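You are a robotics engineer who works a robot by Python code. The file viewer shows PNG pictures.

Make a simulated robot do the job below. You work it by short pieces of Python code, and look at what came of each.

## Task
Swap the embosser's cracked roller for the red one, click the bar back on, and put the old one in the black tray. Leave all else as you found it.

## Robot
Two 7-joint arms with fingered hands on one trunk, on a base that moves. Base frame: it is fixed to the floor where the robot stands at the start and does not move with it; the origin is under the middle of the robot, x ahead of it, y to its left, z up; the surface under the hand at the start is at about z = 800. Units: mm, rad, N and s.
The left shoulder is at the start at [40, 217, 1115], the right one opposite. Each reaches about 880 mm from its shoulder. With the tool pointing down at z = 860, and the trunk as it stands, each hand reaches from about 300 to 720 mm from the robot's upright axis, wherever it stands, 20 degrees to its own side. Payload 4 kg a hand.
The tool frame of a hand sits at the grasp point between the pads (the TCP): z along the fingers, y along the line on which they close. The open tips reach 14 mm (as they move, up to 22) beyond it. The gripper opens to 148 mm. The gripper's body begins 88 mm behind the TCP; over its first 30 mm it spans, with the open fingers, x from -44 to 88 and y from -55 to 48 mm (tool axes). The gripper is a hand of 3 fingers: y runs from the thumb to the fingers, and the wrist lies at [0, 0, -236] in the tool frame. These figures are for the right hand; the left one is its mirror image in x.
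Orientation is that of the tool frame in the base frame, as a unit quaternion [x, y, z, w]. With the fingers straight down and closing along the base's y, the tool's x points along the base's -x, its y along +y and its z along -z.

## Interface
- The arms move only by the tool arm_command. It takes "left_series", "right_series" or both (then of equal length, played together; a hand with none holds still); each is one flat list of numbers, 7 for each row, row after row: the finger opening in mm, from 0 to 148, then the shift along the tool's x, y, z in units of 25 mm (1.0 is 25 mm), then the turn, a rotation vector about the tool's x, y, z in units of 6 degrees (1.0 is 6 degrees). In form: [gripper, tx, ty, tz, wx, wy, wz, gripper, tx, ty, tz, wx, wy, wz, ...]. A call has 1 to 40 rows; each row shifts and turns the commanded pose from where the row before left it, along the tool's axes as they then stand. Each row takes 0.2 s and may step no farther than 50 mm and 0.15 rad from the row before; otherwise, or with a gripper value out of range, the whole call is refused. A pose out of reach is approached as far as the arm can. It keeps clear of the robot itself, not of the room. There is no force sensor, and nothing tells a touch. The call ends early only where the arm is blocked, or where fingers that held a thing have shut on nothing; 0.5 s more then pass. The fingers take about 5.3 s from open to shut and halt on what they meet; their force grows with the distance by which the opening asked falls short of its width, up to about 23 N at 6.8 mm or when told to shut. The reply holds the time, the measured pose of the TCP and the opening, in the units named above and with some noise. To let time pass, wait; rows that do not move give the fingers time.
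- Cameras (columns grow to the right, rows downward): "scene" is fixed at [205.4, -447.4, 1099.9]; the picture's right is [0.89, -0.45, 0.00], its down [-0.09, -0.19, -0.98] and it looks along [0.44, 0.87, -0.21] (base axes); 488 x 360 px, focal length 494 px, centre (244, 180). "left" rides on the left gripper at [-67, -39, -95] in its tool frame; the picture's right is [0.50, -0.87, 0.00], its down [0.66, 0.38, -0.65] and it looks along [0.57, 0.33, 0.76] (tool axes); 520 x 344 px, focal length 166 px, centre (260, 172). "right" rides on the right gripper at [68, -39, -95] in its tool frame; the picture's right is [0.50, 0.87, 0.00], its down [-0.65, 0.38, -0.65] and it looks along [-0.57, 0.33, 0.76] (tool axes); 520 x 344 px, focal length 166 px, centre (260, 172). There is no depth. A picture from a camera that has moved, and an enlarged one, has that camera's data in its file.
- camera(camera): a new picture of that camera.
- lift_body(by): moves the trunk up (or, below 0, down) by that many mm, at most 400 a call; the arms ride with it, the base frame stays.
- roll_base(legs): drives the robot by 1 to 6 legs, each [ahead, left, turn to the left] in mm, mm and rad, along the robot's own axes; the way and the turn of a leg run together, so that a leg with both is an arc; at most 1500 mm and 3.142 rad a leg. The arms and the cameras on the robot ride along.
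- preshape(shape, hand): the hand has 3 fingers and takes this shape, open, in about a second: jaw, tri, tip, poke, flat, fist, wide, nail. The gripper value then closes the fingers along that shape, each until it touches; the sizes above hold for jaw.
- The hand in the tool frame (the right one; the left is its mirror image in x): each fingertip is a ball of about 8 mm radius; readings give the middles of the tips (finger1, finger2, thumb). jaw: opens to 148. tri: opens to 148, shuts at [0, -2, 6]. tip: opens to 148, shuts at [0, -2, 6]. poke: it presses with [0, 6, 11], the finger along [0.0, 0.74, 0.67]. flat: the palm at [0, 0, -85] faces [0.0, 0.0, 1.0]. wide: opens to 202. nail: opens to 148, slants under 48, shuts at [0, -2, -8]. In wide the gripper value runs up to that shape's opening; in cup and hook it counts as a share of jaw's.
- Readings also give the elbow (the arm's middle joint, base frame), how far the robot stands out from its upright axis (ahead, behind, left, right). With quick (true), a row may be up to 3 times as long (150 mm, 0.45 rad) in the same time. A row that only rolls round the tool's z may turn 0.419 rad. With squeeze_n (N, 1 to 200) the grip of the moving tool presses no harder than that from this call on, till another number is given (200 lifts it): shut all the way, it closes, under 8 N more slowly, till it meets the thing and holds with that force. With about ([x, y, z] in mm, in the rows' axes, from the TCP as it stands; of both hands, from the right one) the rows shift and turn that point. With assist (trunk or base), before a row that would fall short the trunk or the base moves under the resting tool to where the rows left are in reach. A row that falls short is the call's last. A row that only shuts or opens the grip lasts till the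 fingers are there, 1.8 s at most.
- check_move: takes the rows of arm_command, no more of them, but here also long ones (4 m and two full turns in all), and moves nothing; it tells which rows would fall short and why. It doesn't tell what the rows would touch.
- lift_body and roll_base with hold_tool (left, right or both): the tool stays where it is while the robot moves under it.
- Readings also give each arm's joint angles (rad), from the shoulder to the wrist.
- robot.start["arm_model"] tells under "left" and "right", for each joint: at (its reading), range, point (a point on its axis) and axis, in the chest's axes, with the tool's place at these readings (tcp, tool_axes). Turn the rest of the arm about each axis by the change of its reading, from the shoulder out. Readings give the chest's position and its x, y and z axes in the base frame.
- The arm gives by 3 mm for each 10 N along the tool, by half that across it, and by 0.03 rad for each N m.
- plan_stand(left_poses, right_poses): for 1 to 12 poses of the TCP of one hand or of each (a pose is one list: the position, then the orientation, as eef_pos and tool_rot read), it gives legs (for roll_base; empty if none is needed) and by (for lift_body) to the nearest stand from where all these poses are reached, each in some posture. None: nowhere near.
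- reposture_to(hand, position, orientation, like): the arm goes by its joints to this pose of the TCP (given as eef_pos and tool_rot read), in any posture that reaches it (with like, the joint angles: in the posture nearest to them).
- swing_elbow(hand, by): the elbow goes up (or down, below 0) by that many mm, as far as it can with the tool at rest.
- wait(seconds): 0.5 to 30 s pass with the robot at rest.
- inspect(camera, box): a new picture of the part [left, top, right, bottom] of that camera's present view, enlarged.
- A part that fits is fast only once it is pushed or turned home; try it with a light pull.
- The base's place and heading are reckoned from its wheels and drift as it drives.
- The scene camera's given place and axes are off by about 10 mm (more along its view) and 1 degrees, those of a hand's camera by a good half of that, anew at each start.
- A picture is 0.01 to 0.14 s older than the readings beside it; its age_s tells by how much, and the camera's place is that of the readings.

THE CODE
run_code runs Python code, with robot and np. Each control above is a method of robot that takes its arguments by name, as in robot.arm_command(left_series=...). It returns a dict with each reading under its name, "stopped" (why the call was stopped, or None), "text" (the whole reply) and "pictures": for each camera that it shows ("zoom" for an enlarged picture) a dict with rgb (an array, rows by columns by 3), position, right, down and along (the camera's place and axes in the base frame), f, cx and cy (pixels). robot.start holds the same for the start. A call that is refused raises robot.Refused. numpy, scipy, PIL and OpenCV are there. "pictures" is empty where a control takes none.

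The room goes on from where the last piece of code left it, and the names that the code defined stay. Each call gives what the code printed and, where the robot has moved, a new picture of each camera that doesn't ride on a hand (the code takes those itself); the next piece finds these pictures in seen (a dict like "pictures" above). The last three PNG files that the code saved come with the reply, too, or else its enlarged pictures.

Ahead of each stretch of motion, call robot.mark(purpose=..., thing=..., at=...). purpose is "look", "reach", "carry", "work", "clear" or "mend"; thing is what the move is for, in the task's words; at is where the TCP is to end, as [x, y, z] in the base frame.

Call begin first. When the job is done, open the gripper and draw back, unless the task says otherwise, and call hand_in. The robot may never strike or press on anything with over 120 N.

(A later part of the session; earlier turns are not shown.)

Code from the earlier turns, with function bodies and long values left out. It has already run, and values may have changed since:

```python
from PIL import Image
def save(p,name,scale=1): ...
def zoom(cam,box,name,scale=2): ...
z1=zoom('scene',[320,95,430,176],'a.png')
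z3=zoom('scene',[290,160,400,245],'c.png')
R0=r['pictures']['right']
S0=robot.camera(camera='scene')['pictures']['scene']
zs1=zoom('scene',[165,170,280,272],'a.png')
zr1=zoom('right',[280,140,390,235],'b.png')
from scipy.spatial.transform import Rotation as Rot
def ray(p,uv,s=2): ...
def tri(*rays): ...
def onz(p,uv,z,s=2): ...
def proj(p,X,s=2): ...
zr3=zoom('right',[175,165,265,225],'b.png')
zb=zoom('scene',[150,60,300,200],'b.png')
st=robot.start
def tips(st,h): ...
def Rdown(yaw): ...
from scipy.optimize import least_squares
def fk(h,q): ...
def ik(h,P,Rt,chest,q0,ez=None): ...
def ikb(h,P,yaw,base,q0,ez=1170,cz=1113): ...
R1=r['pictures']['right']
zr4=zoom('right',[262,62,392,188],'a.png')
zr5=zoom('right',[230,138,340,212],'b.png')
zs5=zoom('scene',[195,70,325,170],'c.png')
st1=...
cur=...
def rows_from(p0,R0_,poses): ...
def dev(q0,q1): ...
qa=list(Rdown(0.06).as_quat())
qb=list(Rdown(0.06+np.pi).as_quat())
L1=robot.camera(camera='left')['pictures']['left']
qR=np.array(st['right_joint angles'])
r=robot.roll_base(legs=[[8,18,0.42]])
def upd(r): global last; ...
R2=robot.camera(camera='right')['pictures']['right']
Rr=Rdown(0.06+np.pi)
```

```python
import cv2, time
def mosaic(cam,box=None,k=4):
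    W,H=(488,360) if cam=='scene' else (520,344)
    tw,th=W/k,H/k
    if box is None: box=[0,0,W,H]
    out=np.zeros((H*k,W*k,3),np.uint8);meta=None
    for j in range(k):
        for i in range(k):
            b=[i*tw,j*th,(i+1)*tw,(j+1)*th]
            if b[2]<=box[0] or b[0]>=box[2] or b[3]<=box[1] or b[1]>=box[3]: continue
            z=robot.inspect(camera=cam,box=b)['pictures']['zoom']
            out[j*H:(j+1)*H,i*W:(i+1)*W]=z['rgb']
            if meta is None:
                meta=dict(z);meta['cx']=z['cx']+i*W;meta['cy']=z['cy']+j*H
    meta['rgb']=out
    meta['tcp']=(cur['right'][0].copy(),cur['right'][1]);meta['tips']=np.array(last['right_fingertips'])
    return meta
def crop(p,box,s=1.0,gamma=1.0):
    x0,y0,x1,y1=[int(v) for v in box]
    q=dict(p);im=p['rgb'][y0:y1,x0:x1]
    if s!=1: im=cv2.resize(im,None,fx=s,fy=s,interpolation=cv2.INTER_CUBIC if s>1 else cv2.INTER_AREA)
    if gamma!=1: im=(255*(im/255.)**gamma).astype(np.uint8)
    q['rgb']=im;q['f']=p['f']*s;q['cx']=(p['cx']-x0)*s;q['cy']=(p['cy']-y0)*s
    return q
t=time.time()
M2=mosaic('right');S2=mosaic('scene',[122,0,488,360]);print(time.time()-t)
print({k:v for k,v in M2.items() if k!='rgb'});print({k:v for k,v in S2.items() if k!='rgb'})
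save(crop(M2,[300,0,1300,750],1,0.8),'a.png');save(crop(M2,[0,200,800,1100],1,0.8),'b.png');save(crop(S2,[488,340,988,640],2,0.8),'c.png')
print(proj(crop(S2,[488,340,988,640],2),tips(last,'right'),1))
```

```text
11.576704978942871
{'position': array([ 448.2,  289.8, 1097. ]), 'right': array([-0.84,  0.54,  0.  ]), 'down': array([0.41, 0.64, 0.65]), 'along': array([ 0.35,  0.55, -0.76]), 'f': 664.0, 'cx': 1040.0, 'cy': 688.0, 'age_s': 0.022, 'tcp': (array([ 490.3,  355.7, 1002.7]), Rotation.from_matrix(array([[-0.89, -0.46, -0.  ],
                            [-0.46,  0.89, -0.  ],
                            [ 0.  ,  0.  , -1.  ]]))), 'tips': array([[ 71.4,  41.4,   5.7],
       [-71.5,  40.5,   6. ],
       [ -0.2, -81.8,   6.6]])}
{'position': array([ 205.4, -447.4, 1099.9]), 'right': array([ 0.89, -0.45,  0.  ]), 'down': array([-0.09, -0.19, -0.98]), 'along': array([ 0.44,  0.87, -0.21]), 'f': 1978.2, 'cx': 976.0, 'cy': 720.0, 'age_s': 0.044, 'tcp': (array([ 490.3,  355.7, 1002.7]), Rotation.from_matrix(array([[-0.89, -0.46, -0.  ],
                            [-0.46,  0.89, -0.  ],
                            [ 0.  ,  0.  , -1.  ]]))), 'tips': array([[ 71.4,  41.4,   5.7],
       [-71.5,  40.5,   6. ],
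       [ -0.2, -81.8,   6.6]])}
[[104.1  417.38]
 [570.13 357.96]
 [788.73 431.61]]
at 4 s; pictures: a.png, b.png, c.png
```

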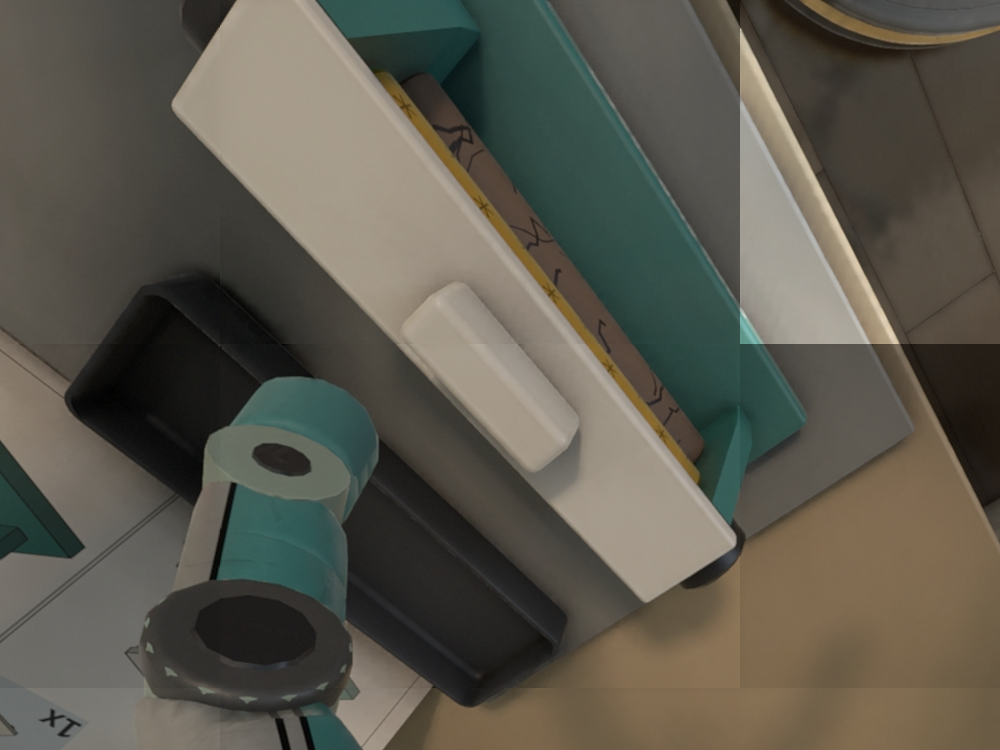

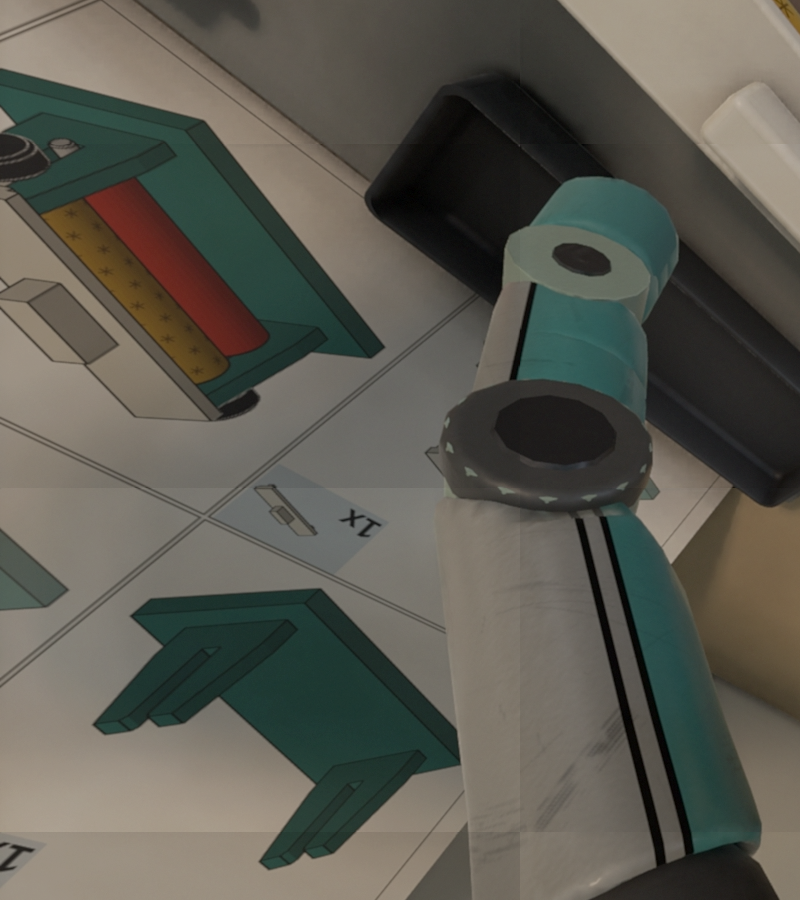

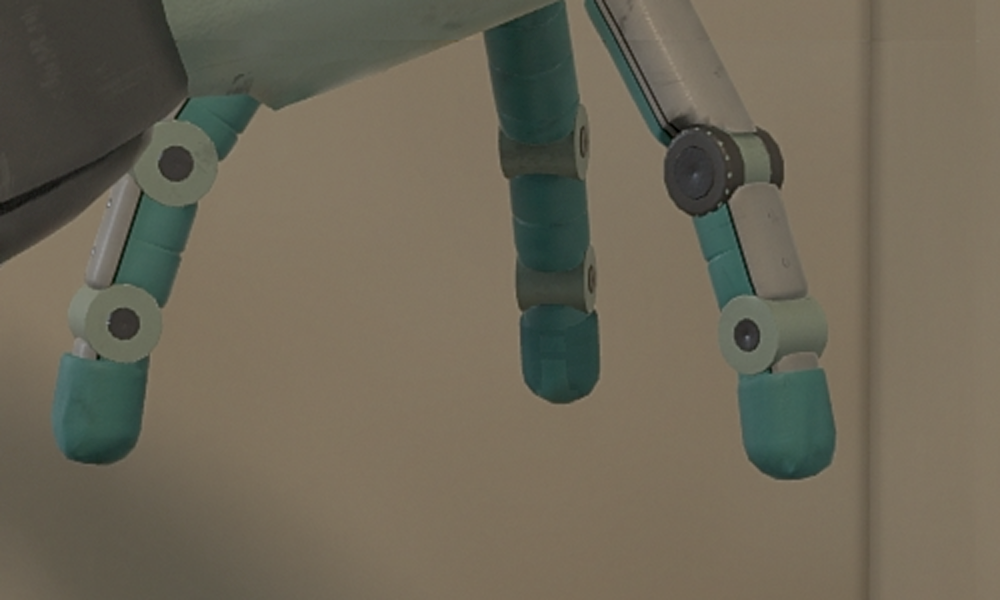

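```python
c2=crop(M2,[300,0,1300,750])
for z in (908,911,914):
    fb,ff,nb=[onz(c2,a,z,1) for a in ((644,604),(735,543),(170,104))]
    print(z,fb,ff,nb,'len',np.linalg.norm(fb-nb),'w',np.linalg.norm(fb-ff),'c',(ff+nb)/2,'yaw',np.arctan2(-(fb-nb)[0],(fb-nb)[1]))
print([onz(c2,a,931,1) for a in ((400,328),(435,292),(565,447),(532,474))])
print([onz(c2,a,823,1) for a in ((481,31),(737,405))])
```

```text
908 [542.64 378.15 908.  ] [504.23 375.33 908.  ] [549.95 222.92 908.  ] len 155.39285817580486 w 38.51686369431719 c [527.09 299.13 908.  ] yaw 0.0470449307398248
911 [541.14 376.74 911.  ] [503.34 373.98 911.  ] [548.33 223.99 911.  ] len 152.926304871427 w 37.90548490551859 c [525.84 298.98 911.  ] yaw 0.047044930739824346
914 [539.64 375.34 914.  ] [502.45 372.62 914.  ] [546.72 225.05 914.  ] len 150.45975156704915 w 37.294106116719824 c [524.58 298.83 914.  ] yaw 0.04704493073982463
[array([532.04, 279.36, 931.  ]), array([519.83, 278.74, 931.  ]), array([519.03, 319.47, 931.  ]), array([530.99, 320.19, 931.  ])]
[array([502.24, 233.02, 823.  ]), array([495.8 , 362.82, 823.  ])]
at 4 s; pictures: none, as the robot has not moved
```

```python
from scipy.spatial.transform import Slerp
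cmd={'p':cur['right'][0].copy(),'R':cur['right'][1],'g':148.}
def brief(r):
    R=Rot.from_quat(r['right_tool_rot']);M=R.as_matrix()
    print('stop',r['stopped'],'t',r['time'],'pos',r['right_eef_pos'],'cmd',np.round(cmd['p'],1),'yaw %.4f'%(np.arctan2(-M[1,1],-M[0,1])),'z-axis',np.round(M[:,2]*1000,1),'w',r['right_width'])
    print(' tips',r['right_fingertips'],'q',r['right_joint angles'],'chest',r['chest position'],'base',r['robot x, y, heading'])
def path(pts,R1=None,g1=None,n=None,v=30.,blend=25.,gspan=(0,1),rspan=(0,1)):
    # flowing path from the commanded pose through pts (corners rounded), eased in and out
    P=[cmd['p']]+[np.array(p,float) for p in pts];D=[P[0]]
    for i in range(1,len(P)-1):
        a,b,c=P[i-1],P[i],P[i+1];la,lc=np.linalg.norm(a-b),np.linalg.norm(c-b)
        s,e=b+(a-b)*min(blend/la,0.5),b+(c-b)*min(blend/lc,0.5)
        D+=[(1-t)**2*s+2*t*(1-t)*b+t*t*e for t in np.linspace(0,1,12)]
    D.append(P[-1]);D=np.array(D);S=np.r_[0,np.cumsum(np.linalg.norm(np.diff(D,axis=0),axis=1)+1e-9)]
    R1=cmd['R'] if R1 is None else R1;g1=cmd['g'] if g1 is None else g1
    if n is None: n=max(2,int(np.ceil(1.5*S[-1]/v)))
    sl=Slerp([0,1],Rot.concatenate([cmd['R'],R1]));out=[]
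    for i in range(1,n+1):
        t=i/n;u=t*t*(3-2*t)
        p=np.array([np.interp(u*S[-1],S,D[:,k]) for k in range(3)])
        tg=np.clip((t-gspan[0])/(gspan[1]-gspan[0]),0,1);tr=np.clip((u-rspan[0])/(rspan[1]-rspan[0]),0,1)
        out.append((p,sl(tr),cmd['g']+(g1-cmd['g'])*tg))
    return out
def run(poses,**kw):
    r=robot.arm_command(right_series=rows_from(cmd['p'],cmd['R'],poses),**kw)
    cmd['p'],cmd['R'],cmd['g']=np.array(poses[-1][0],float),poses[-1][1],poses[-1][2]
    upd(r);brief(r);return r
YAW=0.048
robot.mark(purpose='reach',thing='bar',at=[521,299,958])
r=run(path([[521,299,958]],Rdown(np.pi+YAW),64,n=14))
M3=mosaic('right');S3=mosaic('scene',[122,90,366,270])
save(crop(M3,[0,0,2080,1376],0.55,0.8),'a.png');cs3=crop(S3,[660,480,1120,1080],1.6,0.8);save(cs3,'b.png')
print(proj(cs3,tips(last,'right'),1))
```

```text
stop None t 7.9 pos [519.9, 299.5, 958.2] cmd [521. 299. 958.] yaw 0.0481 z-axis [   -1.4    -1.4 -1000. ] w 64.2
 tips [[34.3, 20.3, 5.7], [-34.4, 19.7, 6.0], [0.7, -39.6, 5.7]] q [1.581, 0.267, -1.314, 1.773, 2.473, -2.3, -0.351] chest [118.1, 110.4, 1113.3] base [116.7, 106.1, 0.482]
[[288.7  311.51]
 [179.33 270.36]
 [438.3  270.42]]
at 8 s; pictures: scene, a.png, b.png
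```

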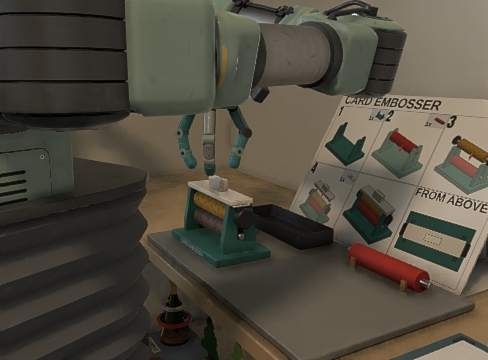

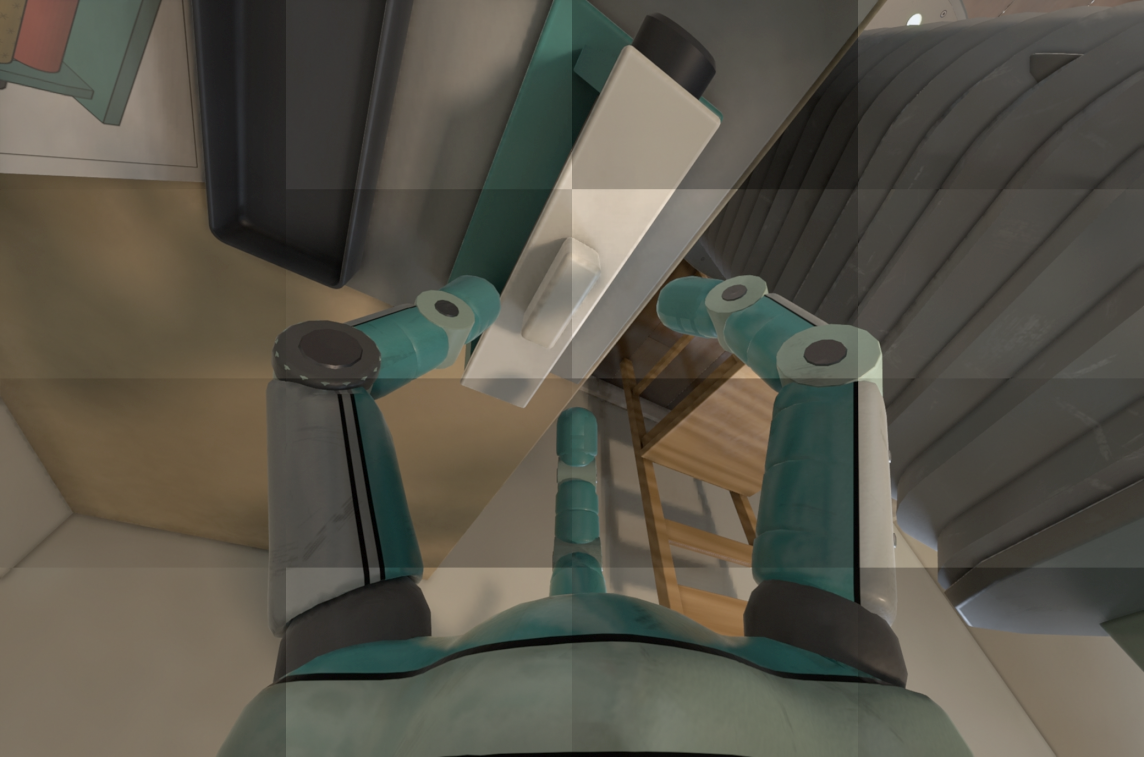

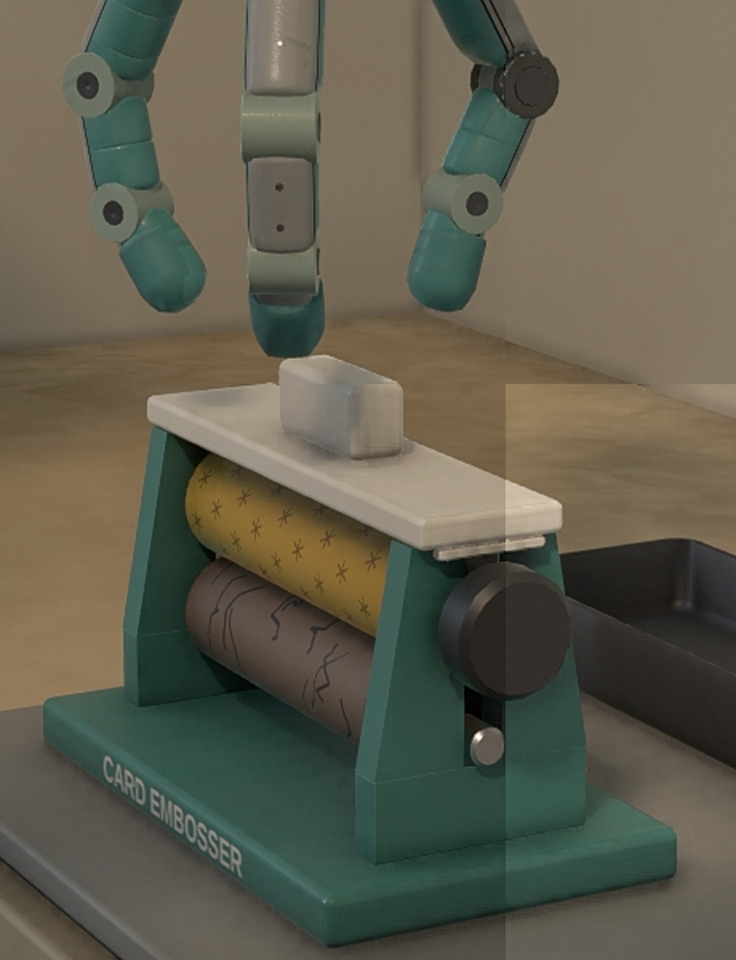

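```python
def sheet(items,half=20,s=5,cols=5,gamma=0.8,name='a.png'):
    # items: (picture,(u,v),label) in that picture's own pixels; shows each with a cross
    T=[]
    for p,uv,lab in items:
        A=np.array([[s,0,(half-uv[0])*s+(s-1)/2],[0,s,(half-uv[1])*s+(s-1)/2]],float)
        im=cv2.warpAffine(np.ascontiguousarray(p['rgb']),A,(2*half*s,2*half*s),flags=cv2.INTER_CUBIC)
        im=im.astype(float);lo,hi=np.percentile(im,0.5),np.percentile(im,99.5);im=(255*np.clip((im-lo*0.7)/(hi-lo*0.7+1e-6),0,1)**gamma).astype(np.uint8).copy();c=half*s
        for d in ((1,0),(-1,0),(0,1),(0,-1)): cv2.line(im,(c+4*d[0],c+4*d[1]),(c+12*d[0],c+12*d[1]),(255,0,0),1)
        cv2.putText(im,lab,(3,14),0,0.45,(255,255,0),1);cv2.rectangle(im,(0,0),(2*c-1,2*c-1),(0,0,0),1);T.append(im)
    while len(T)%cols: T.append(T[0]*0)
    Image.fromarray(np.vstack([np.hstack(T[i:i+cols]) for i in range(0,len(T),cols)])).save(name)
h3a=zoom('right',[200,0,340,93],'a.png');h3b=zoom('right',[185,105,355,218],'b.png');s3a=zoom('scene',[170,125,255,200],'c.png')
print(proj(h3b,tips(last,'right')),proj(s3a,tips(last,'right')))
st3=last
```

```text
[[765.01 220.27]
 [458.41 562.65]
 [156.86 215.06]] [[465.06 419.27]
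 [301.01 357.54]
 [689.46 357.63]]
at 8 s; pictures: a.png, b.png, c.png
```

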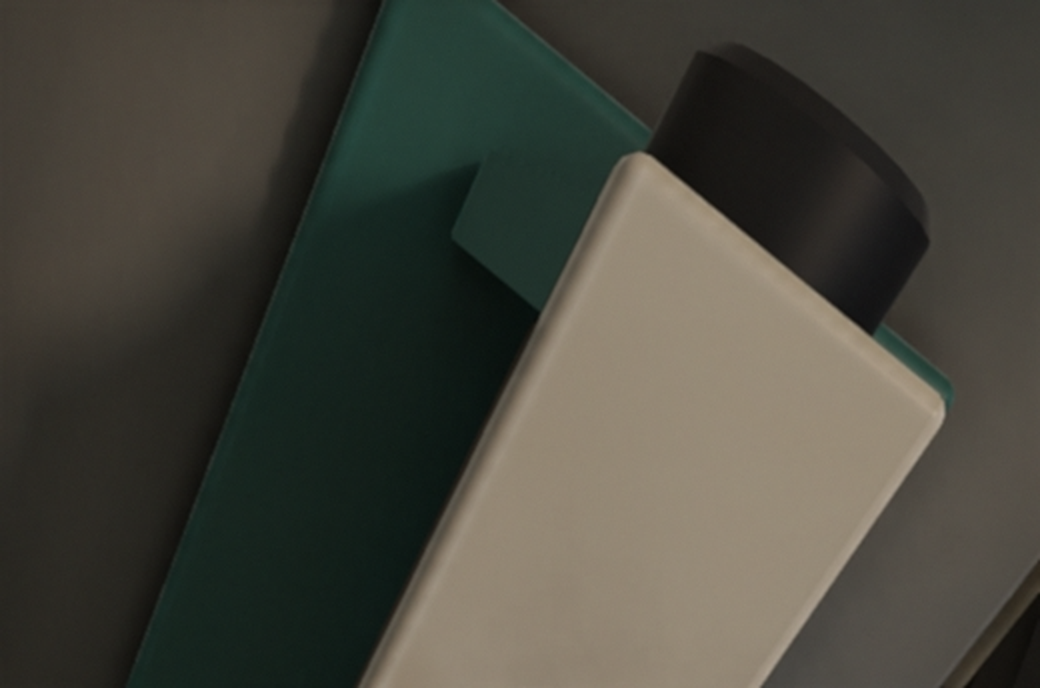

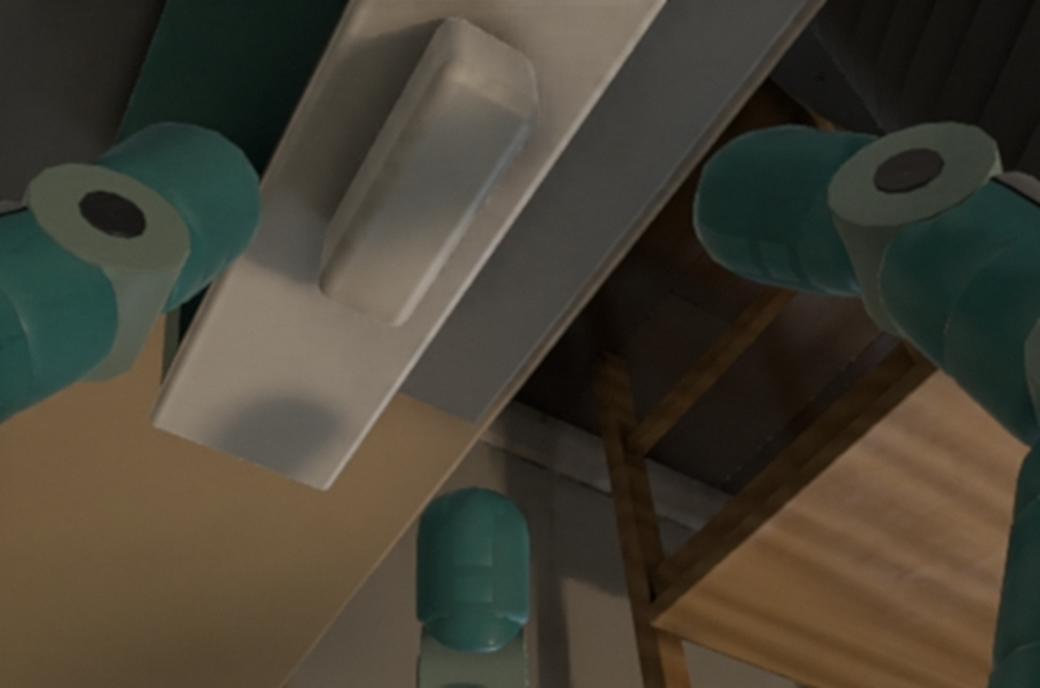

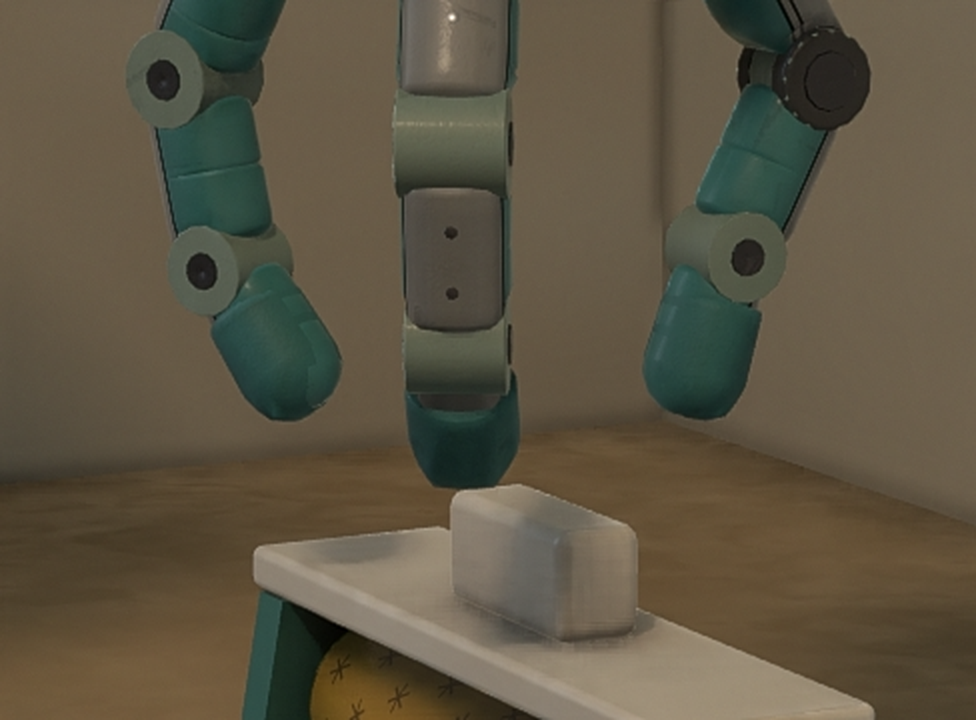

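```python
from scipy.ndimage import map_coordinates, gaussian_filter
def edge(p,a,b,s=2,w=3.0,n=30):
    # refines a straight edge between a and b (shown pixels); returns two points in the same pixels
    a=np.array(a,float)/s;b=np.array(b,float)/s;t=(b-a)/np.linalg.norm(b-a);nn=np.array([-t[1],t[0]])
    o=np.arange(-w-1,w+1.01,0.1);ts=np.linspace(0,1,n);offs=[]
    im=p['rgb'].astype(float)
    for tt in ts:
        prof=0
        for e in (-1,0,1):
            P=a+(b-a)*tt+t*e+np.outer(o,nn)-0.5
            prof=prof+np.stack([map_coordinates(im[...,c],[P[:,1],P[:,0]],order=1) for c in range(3)],1)
        g=np.linalg.norm(gaussian_filter(prof,(7,0),order=(1,0),mode='nearest'),axis=1);g[:10]=0;g[-10:]=0
        offs.append(o[np.argmax(g)])
    offs=np.array(offs)
    f=least_squares(lambda c:c[0]+c[1]*ts-offs,[np.median(offs),0],loss='cauchy',f_scale=0.3).x
    return (a+nn*f[0])*s,(b+nn*(f[0]+f[1]))*s
def blob(p,uv,s=2,rad=12):
    u,v=uv[0]/s,uv[1]/s;x0,y0=int(u-rad),int(v-rad);g=p['rgb'][y0:y0+2*rad+1,x0:x0+2*rad+1,1].astype(float)
    c=np.median(g[rad-1:rad+2,rad-1:rad+2]);th=(c+np.percentile(g,80))/2
    n,lab,stt,cen=cv2.connectedComponentsWithStats((g<th).astype(np.uint8),connectivity=4)
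    l=lab[rad,rad]
    if l==0: return np.array(uv,float)
    out=(cen[l]+[x0+0.5,y0+0.5])*s
    return out if np.linalg.norm(out-uv)<2.5*s else np.array(uv,float)
def nrm(p,uv,s): return np.array([(uv[0]/s-p['cx'])/p['f'],(uv[1]/s-p['cy'])/p['f']])
def camR(p): 
    M=np.stack([p['right'],p['down'],p['along']],1);return Rot.from_matrix(M).as_matrix()
views={'S':S0,'h0':R0,'h1':R1,'h2':M2,'h3':M3}
tcps={'h0':(np.array(st['right_eef_pos']),Rot.from_quat(st['right_tool_rot'])),'h1':(np.array(st1['right_eef_pos']),Rot.from_quat(st1['right_tool_rot'])),'h2':M2['tcp'],'h3':M3['tcp']}
for k in tcps:
    p,R=tcps[k];print(k,R.inv().apply(views[k]['position']-p),(R.as_matrix().T@camR(views[k])*1000).round(1).ravel())
OB=[];ED=[]
def ob(v,name,p,uv,s=2,sig=1.0): OB.append((v,name,nrm(p,uv,s),sig/p['f']))
def ed(v,name,p,a,b,s=2,w=3.0):
    A,B=edge(p,a,b,s,w);print(v,name,(A-a).round(1),(B-b).round(1))
    for X in (A,B): ED.append((v,name,nrm(p,X,s),0.4/p['f']))
# slab edges: ('slab',axis,s1,s2): axis y -> (x sign, z sign); axis x -> (y sign, z sign); axis z -> (x sign,y sign)
ed('h3',('slab','y',-1,1),h3a,(930,440),(770,672));ed('h3',('slab','x',-1,1),h3a,(660,163),(930,382));ed('h3',('slab','y',1,-1),h3a,(612,175),(362,680))
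ed('h3',('slab','y',-1,1),h3b,(660,8),(335,478));ed('h3',('slab','x',1,1),h3b,(165,431),(315,487));ed('h3',('slab','y',1,-1),h3b,(345,5),(265,168))
ed('h2',('slab','y',1,1),c2,(180,115),(390,335),1);ed('h2',('slab','y',1,1),c2,(535,490),(635,595),1);ed('h2',('slab','x',1,1),c2,(652,598),(730,547),1);ed('h2',('slab','x',-1,1),c2,(178,92),(232,5),1);ed('h2',('slab','y',-1,-1),c2,(320,5),(720,518),1)
ed('h1',('slab','y',1,1),zr4,(360,433),(560,543));ed('h1',('slab','y',-1,-1),zr4,(470,287),(728,459))
ed('h0',('slab','y',1,1),zr1,(345,492),(535,555));ed('h0',('slab','y',-1,-1),zr1,(445,383),(682,478))
ed('S',('slab','y',1,1),zs1,(535,132),(690,196));ed('S',('slab','y',-1,-1),zs1,(255,116),(538,251));ed('S',('slab','x',1,1),zs1,(255,83),(378,70));ed('S',('slab','z',-1,1),zs1,(244,91),(244,106));ed('S',('slab','z',1,-1),zs1,(702,208),(702,226))
# handle
ed('S',('han','z',-1,1),s3a,(451,505),(452,535));ed('S',('han','z',1,-1),s3a,(637,540),(637,600));ed('S',('han','y',1,1),s3a,(530,488),(625,522));ed('S',('han','x',1,1),zs1,(402,41),(438,38))
ed('h3',('han','y',-1,1),h3b,(520,150),(408,312));ed('h3',('han','x',1,1),h3b,(332,299),(388,323));ed('h2',('han','y',1,1),c2,(440,376),(520,463),1);ed('h2',('han','x',1,1),c2,(540,468),(562,452),1)
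# base plate
ed('S',('base','z',-1,1),zs1,(130,428),(131,462));ed('S',('base','z',1,-1),zs1,(829,570),(829,605));ed('S',('base','y',1,1),zs1,(738,514),(820,557));ed('S',('base','x',1,1),zs1,(140,416),(212,406));ed('S',('base','x',-1,-1),zs1,(460,691),(815,618));ed('S',('base','y',-1,-1),zs1,(138,474),(435,686))
ed('h3',('base','y',1,-1),h3a,(382,5),(130,680));ed('h3',('base','x',-1,1),h3a,(505,5),(645,126))
ed('h1',('base','x',-1,-1),zr4,(415,58),(236,325));ed('h1',('base','y',1,1),zr4,(245,360),(310,395))
ed('h2',('base','y',-1,-1),c2,(555,5),(735,300),1);ed('h2',('base','x',1,1),c2,(800,428),(755,458),1)
# cheek feet: (x sign, y sign, outer?)
for nm,uv in (((-1,-1,1),(496,599)),((1,-1,1),(727,555)),((-1,-1,0),(474,580)),((-1,1,0),(236,426)),((-1,1,1),(219,413))): ob('S',('foot',)+nm,zs1,uv,2,1.5)
ob('h0',('foot',-1,-1,1),zr1,(390,165));ob('h1',('foot',-1,-1,1),zr4,(425,152));ob('h2',('foot',-1,-1,0),c2,(481,31),1,1.5);ob('h2',('foot',-1,1,0),c2,(737,405),1,1.5)
# finger joint caps: (pose view, digit, side)
cs2=crop(S2,[488,340,988,640],2)
for v,nm,p,uv,s,rad in (('h3',('cap','h3',2,1),h3b,(113,213),2,22),('h3',('cap','h3',0,-1),h3b,(908,170),2,22),('S',('cap','h3',2,1),s3a,(748,258),2,13),('S',('cap','h3',1,-1),s3a,(202,271),2,13),
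  ('h2',('cap','h2',2,1),M2,(582,458),1,40),('h2',('cap','h2',0,-1),M2,(1526,467),1,40),('S',('cap','h2',0,1),cs2,(124,323),1,24),('S',('cap','h2',2,1),cs2,(746,334),1,22),
  ('S',('cap','h1',0,1),zs5,(175,459),2,13),('S',('cap','h1',2,1),zs5,(782,504),2,11),('S',('cap','h0',0,1),zb,(211,455),2,12),('S',('cap','h0',2,1),zb,(720,513),2,9)):
    b_=blob(p,uv,s,rad);print(nm,b_-uv);ob(v,nm,p,b_,s,1.0*(2 if p is cs2 else 1))
ob('S',('cap','h3',0,-1),s3a,(511,345),2,1.5);ob('S',('cap','h2',1,1),cs2,(592,281),1,3)
for i,uv in enumerate(((774,205),(473,545),(182,203))): ob('h3',('tip','h3',i),h3b,uv,2,2.0)
for i,uv in enumerate(((463,431),(287,366),(698,365))): ob('S',('tip','h3',i),s3a,uv,2,2.0)
# printed corners on the sheet
cb=crop(M2,[0,200,800,1100])
for nm,lst in {'A':(('S',z3,(692,716),2),('h0',zr3,(788,547),2)),'B':(('S',z3,(465,464),2),('h1',zr5,(145,565),2),('h2',cb,(385,349),1),('h3',M3,(120/0.55,125/0.55),1)),
  'C':(('S',z3,(100,399),2),('h1',zr5,(540,652),2)),'D':(('S',z1,(230,632),2),('h2',cb,(321,589),1)),'E':(('S',z1,(398,523),2),('h2',cb,(131,614),1)),'A2':(('S',z3,(692,716),2),('h2',cb,(206,121),1))}.items():
    for v,p,uv,s in lst: ob(v,('pt',nm[0]),p,uv,s,1.2)
```

```text
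h0 [ 67.29 -40.4  -93.67] [ 502.3 -654.7 -564.8  864.7  380.1  328.4   -0.3 -653.4  757. ]
h1 [ 67.46 -39.4  -93.47] [ 502.  -654.  -565.9  864.9  380.5  327.4    1.2 -653.8  756.7]
h2 [ 67.99 -38.92 -94.19] [ 501.2 -654.7 -565.9  865.4  379.9  326.9    1.  -653.5  756.9]
h3 [ 67.89 -38.95 -94.76] [ 497.9 -656.8 -566.3  867.2  376.7  325.6   -0.5 -653.2  757.2]
h3 ('slab', 'y', -1, 1) [0.8 0.6] [0.6 0.4]
h3 ('slab', 'x', -1, 1) [ 0. -0.] [-1.9  2.3]
h3 ('slab', 'y', 1, -1) [-1.6 -0.8] [-0.3 -0.2]
h3 ('slab', 'y', -1, 1) [1.1 0.8] [0.9 0.6]
h3 ('slab', 'x', 1, 1) [ 0.1 -0.2] [-0.1  0.2]
h3 ('slab', 'y', 1, -1) [2.1 1.1] [1.8 0.9]
h2 ('slab', 'y', 1, 1) [-2.1  2. ] [-1.5  1.5]
h2 ('slab', 'y', 1, 1) [ 0.2 -0.2] [ 0.8 -0.8]
h2 ('slab', 'x', 1, 1) [0.9 1.4] [1.7 2.5]
h2 ('slab', 'x', -1, 1) [0. 0.] [1.  0.6]
h2 ('slab', 'y', -1, -1) [-0.6  0.5] [ 1.7 -1.3]
h1 ('slab', 'y', 1, 1) [ 0.7 -1.3] [-1.4  2.6]
h1 ('slab', 'y', -1, -1) [ 0.  -0.1] [-0.9  1.3]
h0 ('slab', 'y', 1, 1) [ 0.3 -1. ] [-0.5  1.6]
h0 ('slab', 'y', -1, -1) [-0.6  1.5] [-0.1  0.2]
S ('slab', 'y', 1, 1) [-0.2  0.5] [-0.2  0.5]
S ('slab', 'y', -1, -1) [-0.1  0.3] [ 0.6 -1.2]
S ('slab', 'x', 1, 1) [0. 0.] [-0.  -0.3]
S ('slab', 'z', -1, 1) [-0.1  0. ] [0.8 0. ]
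S ('slab', 'z', 1, -1) [0.1 0. ] [0.2 0. ]
S ('han', 'z', -1, 1) [-1.  0.] [-1.8  0.1]
S ('han', 'z', 1, -1) [1.1 0. ] [0.8 0. ]
S ('han', 'y', 1, 1) [ 0.4 -1.1] [-0.5  1.3]
S ('han', 'x', 1, 1) [0.1 1.2] [0.  0.5]
h3 ('han', 'y', -1, 1) [-1.5 -1.1] [3.2 2.2]
h3 ('han', 'x', 1, 1) [-0.6  1.4] [-0.4  1. ]
h2 ('han', 'y', 1, 1) [-2.   1.9] [-0.6  0.6]
h2 ('han', 'x', 1, 1) [1.  1.4] [0.3 0.4]
S ('base', 'z', -1, 1) [-0.  0.] [-0.9  0. ]
S ('base', 'z', 1, -1) [-1.1  0. ] [-1.  0.]
S ('base', 'y', 1, 1) [ 0.2 -0.4] [-0.5  1. ]
S ('base', 'x', 1, 1) [0.  0.3] [-0.1 -0.9]
S ('base', 'x', -1, -1) [0.1 0.3] [0.  0.1]
S ('base', 'y', -1, -1) [ 3.  -4.2] [-0.3  0.5]
h3 ('base', 'y', 1, -1) [-1.  -0.4] [-2.  -0.7]
h3 ('base', 'x', -1, 1) [-1.1  1.3] [ 1.2 -1.4]
h1 ('base', 'x', -1, -1) [-2.3 -1.5] [-3.9 -2.6]
h1 ('base', 'y', 1, 1) [ 2.4 -4.4] [-0.8  1.4]
h2 ('base', 'y', -1, -1) [-2.5  1.5] [ 1.1 -0.7]
h2 ('base', 'x', 1, 1) [0.3 0.5] [0.8 1.2]
('cap', 'h3', 2, 1) [0.1  1.41]
('cap', 'h3', 0, -1) [0.71 1.37]
('cap', 'h3', 2, 1) [-0.19 -0.08]
('cap', 'h3', 1, -1) [-0.03  0.68]
('cap', 'h2', 2, 1) [-0.12  1.65]
('cap', 'h2', 0, -1) [0.66 0.35]
('cap', 'h2', 0, 1) [0.   0.97]
('cap', 'h2', 2, 1) [1.06 1.34]
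('cap', 'h1', 0, 1) [0.76 0.36]
('cap', 'h1', 2, 1) [0.53 0.92]
('cap', 'h0', 0, 1) [0.42 0.3 ]
('cap', 'h0', 2, 1) [0.92 0.24]
at 8 s; pictures: none, as the robot has not moved
```

```python
MT=np.array([67.6,-39.0,-94.8]);ca=0.7568;sa=np.sqrt(1-ca*ca)
MR=np.stack([[0.5,0.8660254,0],[-ca*0.8660254,ca*0.5,-sa],[-sa*0.8660254,sa*0.5,ca]],1)
def tcp_of(p):
    R=camR(p)@MR.T;return np.array(p['position'])-R@MT,R
for k in tcps: print(k,tcp_of(views[k])[0],tcps[k][0],Rot.from_matrix(tcp_of(views[k])[1]@tcps[k][1].as_matrix().T).as_rotvec()*1000)
par={'S':(np.zeros(6),[12,12,12,.02,.02,.02]),'HE':(np.zeros(6),[6,6,6,.012,.012,.012]),'d0':(np.zeros(3),[8,8,.015]),'d1':(np.zeros(3),[8,8,.015]),
'emb':(np.array([526.5,299,0.048]),[50,50,1]),'slab':(np.array([20,78,903,911,1.5]),[5,5,20,20,0.3]),'han':(np.array([8,21,911,931,2.5]),[5,5,1,20,0.4]),'base':(np.array([48,88,810,823,2.0]),[9,9,20,20,0.4]),
'foot':(np.array([29,65,73.]),[9,9,9]),'capO':(np.array([78,-12.]),[9,9]),'cap3':(np.array([48,-10.]),[9,9]),'capw':(np.array([9.]),[3]),'tip':(np.zeros(2),[2,2])}
for k in ('h0','h1','h2','h3'): par[k]=(np.zeros(6),[.4,.4,.4,.002,.002,.002])
for nm in 'ABCDE':
    rs=[(np.array(views[v]['position']),camR(views[v])@np.r_[x,1]/np.linalg.norm(np.r_[x,1])) for v,n_,x,s in OB if n_==('pt',nm)]
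    par['pt'+nm]=(tri(*rs)[0],[99,99,99])
def unpack(x):
    d={};i=0
    for k,(v,s) in par.items(): d[k]=v+x[i:i+len(v)]*np.array(s);i+=len(v)
    return d
rv=lambda w:Rot.from_rotvec(w).as_matrix()
def tcp_fit(d,v):
    p,R=tcp_of(views[v]);p=p+d[v][:3];R=rv(d[v][3:])@R
    if v in('h0','h1'):
        e=d['d'+v[1]];Rz=rv([0,0,e[2]]);c=np.array([115,100,0]);p=c+Rz@(p-c)+[e[0],e[1],0];R=Rz@R
    return p,R
def cam_fit(d,v):
    if v=='S': return np.array(S0['position'])+d['S'][:3],rv(d['S'][3:])@camR(S0)
    p,R=tcp_fit(d,v);return p+R@(MT+d['HE'][:3]),R@rv(d['HE'][3:])@MR
DIG=np.radians([30,150,270])
def resid(x,show=False):
    d=unpack(x);C={v:cam_fit(d,v) for v in views};T={v:tcp_fit(d,v) for v in views if v!='S'}
    Re=rv([0,0,d['emb'][2]]);pe=np.r_[d['emb'][:2],0];out=list(x)
    for v,nm,uv,sg in OB:
        if nm[0]=='foot': X=pe+Re@[nm[1]*d['foot'][0],nm[2]*d['foot'][1+nm[3]],d['base'][3]]
        elif nm[0]=='pt': X=d['pt'+nm[1]]
        else:
            a=DIG[nm[2]];er=np.array([np.cos(a),np.sin(a),0]);et=np.array([-np.sin(a),np.cos(a),0])
            if nm[0]=='cap':
                c=d['cap3' if nm[1]=='h3' else 'capO'];L=er*c[0]+et*nm[3]*d['capw'][0]+[0,0,c[1]]
            else: L=er*(39.7+d['tip'][0])+[0,0,5.8+d['tip'][1]]
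            X=T[nm[1]][0]+T[nm[1]][1]@L
        c=C[v][1].T@(X-C[v][0]);e=(c[:2]/c[2]-uv)/sg;out+=list(e)
        if show and np.abs(e).max()>1.5: print(v,nm,e)
    for v,nm,uv,sg in ED:
        hx,hy,z0,z1,rr=d[nm[0]];hx-=rr;hy-=rr;zz={1:z1-rr,-1:z0+rr}
        if nm[1]=='y': A=[nm[2]*hx,0,zz[nm[3]]];U=[0,1,0]
        elif nm[1]=='x': A=[0,nm[2]*hy,zz[nm[3]]];U=[1,0,0]
        else: A=[nm[2]*hx,nm[3]*hy,z1];U=[0,0,1]
        A=pe+Re@A;U=Re@U;cen=pe+[0,0,(z0+z1)/2];o=C[v][0];D=C[v][1]@np.r_[uv,1]
        n=np.cross(D,U);n/=np.linalg.norm(n)
        if n@(A-cen)<0:n=-n
        e=((o-A)@n-rr)/(np.linalg.norm(A-o)*sg+0.05);out.append(e)
        if show and abs(e)>1.5: print(v,nm,round(e,1))
    return np.array(out)
N=sum(len(v) for v,s in par.values())
sol=least_squares(resid,np.zeros(N),loss='soft_l1',f_scale=1.5);D=unpack(sol.x);resid(sol.x,True)
cov=np.linalg.inv(sol.jac.T@sol.jac);sd=np.sqrt(np.diag(cov));i=0
np.set_printoptions(precision=4)
for k,(v,s) in par.items(): print(k,D[k],'+-',sd[i:i+len(v)]*np.array(s));i+=len(v)
np.set_printoptions(precision=2)
```

```text
h0 [ 449.36   49.09 1001.94] [ 449.2   50.3 1003.1] [0.09 0.47 2.67]
h1 [ 554.35  162.37 1001.98] [ 554.2  162.7 1003.3] [-0.93 -0.83  2.27]
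h2 [ 489.9   355.59 1002.08] [ 490.3  355.7 1002.7] [-0.65 -0.76  1.35]
h3 [520.01 299.24 958.12] [519.9 299.5 958.2] [-0.76  0.14 -2.39]
S ('foot', -1, -1, 0) [0.16 2.14]
S ('foot', -1, 1, 1) [0.87 1.53]
h3 ('cap', 'h3', 2, 1) [-12.41 -13.67]
h3 ('cap', 'h3', 0, -1) [-16.     9.46]
S ('cap', 'h3', 2, 1) [7.04 7.39]
S ('cap', 'h3', 1, -1) [ 6.62 -0.74]
h2 ('cap', 'h2', 2, 1) [2.62 1.21]
h2 ('cap', 'h2', 0, -1) [ 1.01 -1.52]
S ('cap', 'h2', 0, 1) [-11.    -1.38]
S ('cap', 'h1', 0, 1) [-0.46 -1.66]
S ('cap', 'h0', 0, 1) [ 3.52 -3.35]
S ('cap', 'h3', 0, -1) [-2.44 -2.83]
S ('pt', 'B') [-92.1   -0.11]
h1 ('pt', 'B') [85.1  -6.82]
h2 ('pt', 'B') [124.87  31.22]
h3 ('pt', 'B') [  -0.14 -252.36]
S ('base', 'z', 1, -1) -1.9
h1 ('base', 'y', 1, 1) -3.5
S [ 3.7385  6.0095 -4.997   0.0032 -0.0073  0.0012] +- [3.2629 5.5631 2.3253 0.0012 0.0013 0.0031]
HE [ 2.0354 -5.2126 -7.3507 -0.0072 -0.0002 -0.0079] +- [0.6437 0.5051 2.0428 0.002  0.0017 0.0022]
d0 [ 0.8738 -0.7683  0.0011] +- [1.1047 2.5036 0.0032]
d1 [1.3209 0.3624 0.0028] +- [0.9473 1.9127 0.0034]
emb [529.9832 296.9257   0.0584] +- [0.409  0.5048 0.0026]
slab [ 20.012   80.3387 902.9615 910.4416   1.4843] +- [0.1631 0.5797 1.994  1.9784 0.2779]
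han [  7.9559  21.8496 911.     930.3763   2.3988] +- [0.1477 0.2164 1.     1.9442 0.3861]
base [ 50.1682  90.2218 810.6609 825.3313   4.647 ] +- [0.4154 0.6894 2.286  2.2252 0.8551]
foot [29.8196 66.1524 74.9753] +- [0.3203 0.5468 0.7341]
capO [ 78.6917 -13.915 ] +- [0.6232 1.9057]
cap3 [ 50.5579 -10.5721] +- [2.0692 1.928 ]
capw [7.8759] +- [0.3392]
tip [1.7374 0.6462] +- [0.4241 1.8592]
h0 [ 0.0022 -0.0019 -0.0294 -0.0007 -0.0018  0.    ] +- [0.3995 0.3996 0.3549 0.0018 0.0019 0.002 ]
h1 [ 0.0033  0.0009 -0.2309 -0.0039  0.0002  0.    ] +- [0.3995 0.3995 0.3474 0.0028 0.0017 0.002 ]
h2 [ 0.2984  0.2761 -0.0478 -0.0001 -0.0013  0.001 ] +- [0.3868 0.4011 0.3119 0.0017 0.0017 0.0017]
h3 [-0.3121 -0.2837  0.342  -0.0002 -0.0036 -0.0005] +- [0.3896 0.3961 0.3698 0.0017 0.0027 0.0017]
ptA [748.5991 169.2025 821.0645] +- [1.8825 1.4167 2.3089]
ptB [733.7463 302.807  840.4632] +- [ 6.1901 18.8569  6.0139]
ptC [743.0348 376.0296 836.649 ] +- [2.3521 2.363  2.5018]
ptD [801.721  307.0173 927.9533] +- [2.3358 1.0094 2.0579]
ptE [818.653  274.5717 955.1311] +- [2.424  1.0602 2.0123]
at 8 s; pictures: none, as the robot has not moved
```

```python
OB=[o for o in OB if o[1]!=('pt','B')];par.pop('ptB')
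par['capOt']=(np.array([78,-12.]),[9,9]);par['cap3t']=(np.array([48,-10.]),[9,9]);par['capw']=(np.array([9.,9.]),[3,3])
_tcp_cam=tcp_of
def tcp_fit(d,v):
    p,R=tcp_of(views[v]);p=(p+tcps[v][0])/2;R=Rot.concatenate([Rot.from_matrix(R),tcps[v][1]]).mean().as_matrix()
    p=p+d[v][:3];R=rv(d[v][3:])@R
    if v in('h0','h1'):
        e=d['d'+v[1]];Rz=rv([0,0,e[2]]);c=np.array([115,100,0]);p=c+Rz@(p-c)+[e[0],e[1],0];R=Rz@R
    return p,R
def resid(x,show=False):
    d=unpack(x);C={v:cam_fit(d,v) for v in views};T={v:tcp_fit(d,v) for v in views if v!='S'}
    Re=rv([0,0,d['emb'][2]]);pe=np.r_[d['emb'][:2],0];out=list(x)
    for v,nm,uv,sg in OB:
        if nm[0]=='foot': X=pe+Re@[nm[1]*d['foot'][0],nm[2]*d['foot'][1+nm[3]],d['base'][3]]
        elif nm[0]=='pt': X=d['pt'+nm[1]]
        else:
            a=DIG[nm[2]];er=np.array([np.cos(a),np.sin(a),0]);et=np.array([-np.sin(a),np.cos(a),0]);th=nm[2]==2
            if nm[0]=='cap':
                c=d[('cap3' if nm[1]=='h3' else 'capO')+('t' if th else '')];L=er*c[0]+et*nm[3]*d['capw'][int(th)]+[0,0,c[1]]
            else: L=er*(39.8+d['tip'][0])+[0,0,5.9+d['tip'][1]]
            X=T[nm[1]][0]+T[nm[1]][1]@L
        c=C[v][1].T@(X-C[v][0]);e=(c[:2]/c[2]-uv)/sg;out+=list(e)
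        if show and np.abs(e).max()>1.5: print(v,nm,e)
    for v,nm,uv,sg in ED:
        hx,hy,z0,z1,rr=d[nm[0]];hx-=rr;hy-=rr;zz={1:z1-rr,-1:z0+rr}
        if nm[1]=='y': A=[nm[2]*hx,0,zz[nm[3]]];U=[0,1,0]
        elif nm[1]=='x': A=[0,nm[2]*hy,zz[nm[3]]];U=[1,0,0]
        else: A=[nm[2]*hx,nm[3]*hy,z1];U=[0,0,1]
        A=pe+Re@A;U=Re@U;cen=pe+[0,0,(z0+z1)/2];o=C[v][0];Dv=C[v][1]@np.r_[uv,1]
        n=np.cross(Dv,U);n/=np.linalg.norm(n)
        if n@(A-cen)<0:n=-n
        e=((o-A)@n-rr)/(np.linalg.norm(A-o)*sg+0.05);out.append(e)
        if show and abs(e)>1.5: print(v,nm,round(e,1))
    return np.array(out)
par['tip']=(np.zeros(2),[0.7,0.7])
def solve():
    global D,sol
    N=sum(len(v) for v,s in par.values())
    sol=least_squares(resid,np.zeros(N),loss='soft_l1',f_scale=1.5);D=unpack(sol.x);resid(sol.x,True)
    cov=np.linalg.inv(sol.jac.T@sol.jac);sd=np.sqrt(np.diag(cov));i=0
    np.set_printoptions(precision=4)
    for k,(v,s) in par.items(): print(k,D[k],'+-',sd[i:i+len(v)]*np.array(s));i+=len(v)
    np.set_printoptions(precision=2)
solve()
```

```text
S ('foot', -1, -1, 0) [0.57 2.6 ]
S ('foot', -1, 1, 1) [0.89 1.77]
S ('cap', 'h2', 0, 1) [-9.63 -0.19]
S ('cap', 'h0', 0, 1) [ 4.56 -1.71]
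S ('cap', 'h3', 0, -1) [-1.9  0.5]
h3 ('han', 'y', -1, 1) -1.6
h1 ('base', 'y', 1, 1) -2.5
h1 ('base', 'y', 1, 1) 1.6
S [ 0.2497  9.3049 -3.3046  0.001  -0.0088 -0.0034] +- [3.9941 5.698  1.534  0.0012 0.0012 0.004 ]
HE [ 2.1399 -4.5375 -7.015  -0.0057 -0.003  -0.0063] +- [0.6908 0.5155 1.1429 0.0019 0.0017 0.0036]
d0 [-0.1288 -0.4274  0.0008] +- [1.3522 2.5893 0.0031]
d1 [0.1647 0.4968 0.0018] +- [0.9658 1.9656 0.0033]
emb [529.7341 297.1874   0.057 ] +- [0.4187 0.4677 0.0038]
slab [ 19.8849  79.946  903.7583 911.3035   1.3642] +- [0.1649 0.5935 1.0521 1.0183 0.289 ]
han [  7.9451  21.7392 911.     931.1452   2.4331] +- [0.1465 0.2144 1.     0.9436 0.3812]
base [ 49.6262  89.448  812.0218 825.977    3.1046] +- [0.4043 0.6932 1.5529 1.4729 0.6794]
foot [29.5663 65.9982 74.5334] +- [0.3276 0.5644 0.7422]
capO [ 78.4771 -13.6501] +- [0.7389 0.8409]
cap3 [54.018  -9.9037] +- [0.5835 0.8262]
capw [7.4217 8.54  ] +- [0.3455 0.456 ]
tip [1.3613 0.1265] +- [0.4223 0.6941]
h0 [-0.0003 -0.0011 -0.102   0.     -0.0012  0.    ] +- [0.3995 0.3996 0.348  0.0018 0.0017 0.002 ]
h1 [ 0.0004  0.0012 -0.1412 -0.0009 -0.0007  0.    ] +- [0.3995 0.3995 0.3129 0.0018 0.0017 0.002 ]
h2 [ 0.12    0.189  -0.2033 -0.001  -0.0006  0.0003] +- [0.3466 0.3833 0.3226 0.0017 0.0015 0.0016]
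h3 [-0.1206 -0.1998  0.6204 -0.001   0.0023  0.0001] +- [0.3453 0.3805 0.4257 0.0017 0.0021 0.0016]
ptA [747.9707 169.0474 822.3653] +- [1.9291 1.6228 1.5868]
ptC [744.3936 377.1691 837.0855] +- [2.3935 2.4106 1.8626]
ptD [801.2897 306.4883 928.9438] +- [2.3462 1.3142 1.1418]
ptE [818.0218 274.0706 956.1473] +- [2.4396 1.3977 1.0537]
capOt [ 78.1398 -14.9496] +- [0.594 0.843]
cap3t [ 46.8268 -14.1933] +- [0.4221 0.8532]
at 8 s; pictures: none, as the robot has not moved
```

```python
OB=[(v,(('cap',nm[1],0,-1) if nm[0]=='cap' and nm[2]==0 else nm),uv,sg) for v,nm,uv,sg in OB]
par['capw']=(np.array([9.,9.]),[3,3])
solve()
```

```text
S ('foot', -1, -1, 0) [0.61 2.56]
S ('foot', -1, 1, 1) [0.84 1.78]
h3 ('han', 'y', -1, 1) -1.6
h1 ('base', 'y', 1, 1) -2.5
h1 ('base', 'y', 1, 1) 1.6
S [ 1.4113 11.6029 -4.0835  0.0011 -0.0092 -0.0032] +- [3.798  5.5984 1.4417 0.0011 0.0012 0.0037]
HE [ 1.6987 -4.5243 -6.4771 -0.0054 -0.0033 -0.0069] +- [0.6699 0.4949 1.1281 0.0018 0.0016 0.0035]
d0 [0.5296 0.5331 0.0012] +- [1.2658 2.5214 0.0031]
d1 [0.0927 1.2067 0.0017] +- [0.9354 1.9353 0.0033]
emb [529.9251 297.3747   0.0578] +- [0.4081 0.4642 0.0036]
slab [ 19.8038  79.6567 903.7881 911.3253   1.35  ] +- [0.1631 0.5861 1.0361 1.0031 0.2908]
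han [  7.9313  21.68   911.     931.0986   2.4928] +- [0.1454 0.2121 1.     0.9318 0.3779]
base [ 49.4637  89.1031 812.313  826.2579   3.0747] +- [0.3975 0.6839 1.5235 1.4414 0.6629]
foot [29.4703 65.8008 74.2922] +- [0.3243 0.5587 0.736 ]
capO [ 77.4411 -14.6046] +- [0.7058 0.8273]
cap3 [ 53.4369 -10.243 ] +- [0.5547 0.8166]
capw [8.1604 8.3138] +- [0.3261 0.4333]
tip [1.1825 0.1258] +- [0.4066 0.6939]
h0 [ 0.0013  0.0013 -0.0873 -0.      0.0001  0.    ] +- [0.3995 0.3996 0.3358 0.0017 0.0016 0.002 ]
h1 [ 0.0002  0.003  -0.038  -0.0004 -0.0002 -0.    ] +- [0.3995 0.3995 0.2999 0.0018 0.0017 0.002 ]
h2 [ 0.0757  0.2137 -0.3042 -0.0013 -0.0007  0.0004] +- [0.339  0.3882 0.3308 0.0017 0.0015 0.0016]
h3 [-0.079  -0.2321  0.5295 -0.0009  0.0019 -0.0001] +- [0.338  0.3873 0.4088 0.0017 0.002  0.0016]
ptA [747.6017 169.7218 822.6716] +- [1.8872 1.5877 1.5487]
ptC [744.0365 377.3222 837.3589] +- [2.3338 2.3614 1.8166]
ptD [800.8015 306.8792 928.9389] +- [2.2999 1.2765 1.1193]
ptE [817.5103 274.567  956.0786] +- [2.3917 1.3585 1.0368]
capOt [ 77.9933 -14.6907] +- [0.5861 0.831 ]
cap3t [ 46.8017 -14.0651] +- [0.4139 0.8478]
at 8 s; pictures: none, as the robot has not moved
```

```python
def fix(p):
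    # picture with the calibrated camera pose
    q=dict(p)
    if np.linalg.norm(np.array(p['position'])-S0['position'])<1: o,R=cam_fit(D,'S')
    else:
        t,Rt=tcp_of(p);o,R=t+Rt@(MT+D['HE'][:3]),Rt@rv(D['HE'][3:])@MR
    q['position']=o;q['right'],q['down'],q['along']=R[:,0],R[:,1],R[:,2];return q
YAW=0.058;E=np.array([529.9,297.4,0]);ex=np.array([np.cos(YAW),np.sin(YAW),0]);ey=np.array([-np.sin(YAW),np.cos(YAW),0]);ez=np.array([0,0,1.])
cmd['p']=np.array([519.9,299.2,958.4])
RG=Rdown(np.pi+YAW)
Pbar=E-5.3*ex+928*ez
robot.mark(purpose='reach',thing='bar',at=list(Pbar))
r=run(path([Pbar+14*ez,Pbar],RG,40,n=6,blend=10))
h4=zoom('right',[185,105,355,218],'a.png');s4=zoom('scene',[180,150,261,210],'b.png')
print(proj(fix(h4),tips(last,'right')),proj(fix(s4),tips(last,'right')))
```

```text
stop None t 9.7 pos [523.5, 296.7, 928.2] cmd [524.6 297.1 928. ] yaw 0.0566 z-axis [   -1.3    -4.3 -1000. ] w 40.5
 tips [[21.8, 13.3, 4.9], [-22.6, 12.2, 5.2], [-0.1, -26.4, 5.5]] q [1.511, 0.276, -1.314, 1.785, 2.398, -2.292, -0.38] chest [118.1, 110.4, 1113.3] base [116.6, 106.1, 0.482]
[[657.51 258.17]
 [468.27 471.37]
 [294.2  247.72]] [[403.13 433.92]
 [267.85 375.33]
 [587.95 379.89]]
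at 10 s; pictures: scene, a.png, b.png
```

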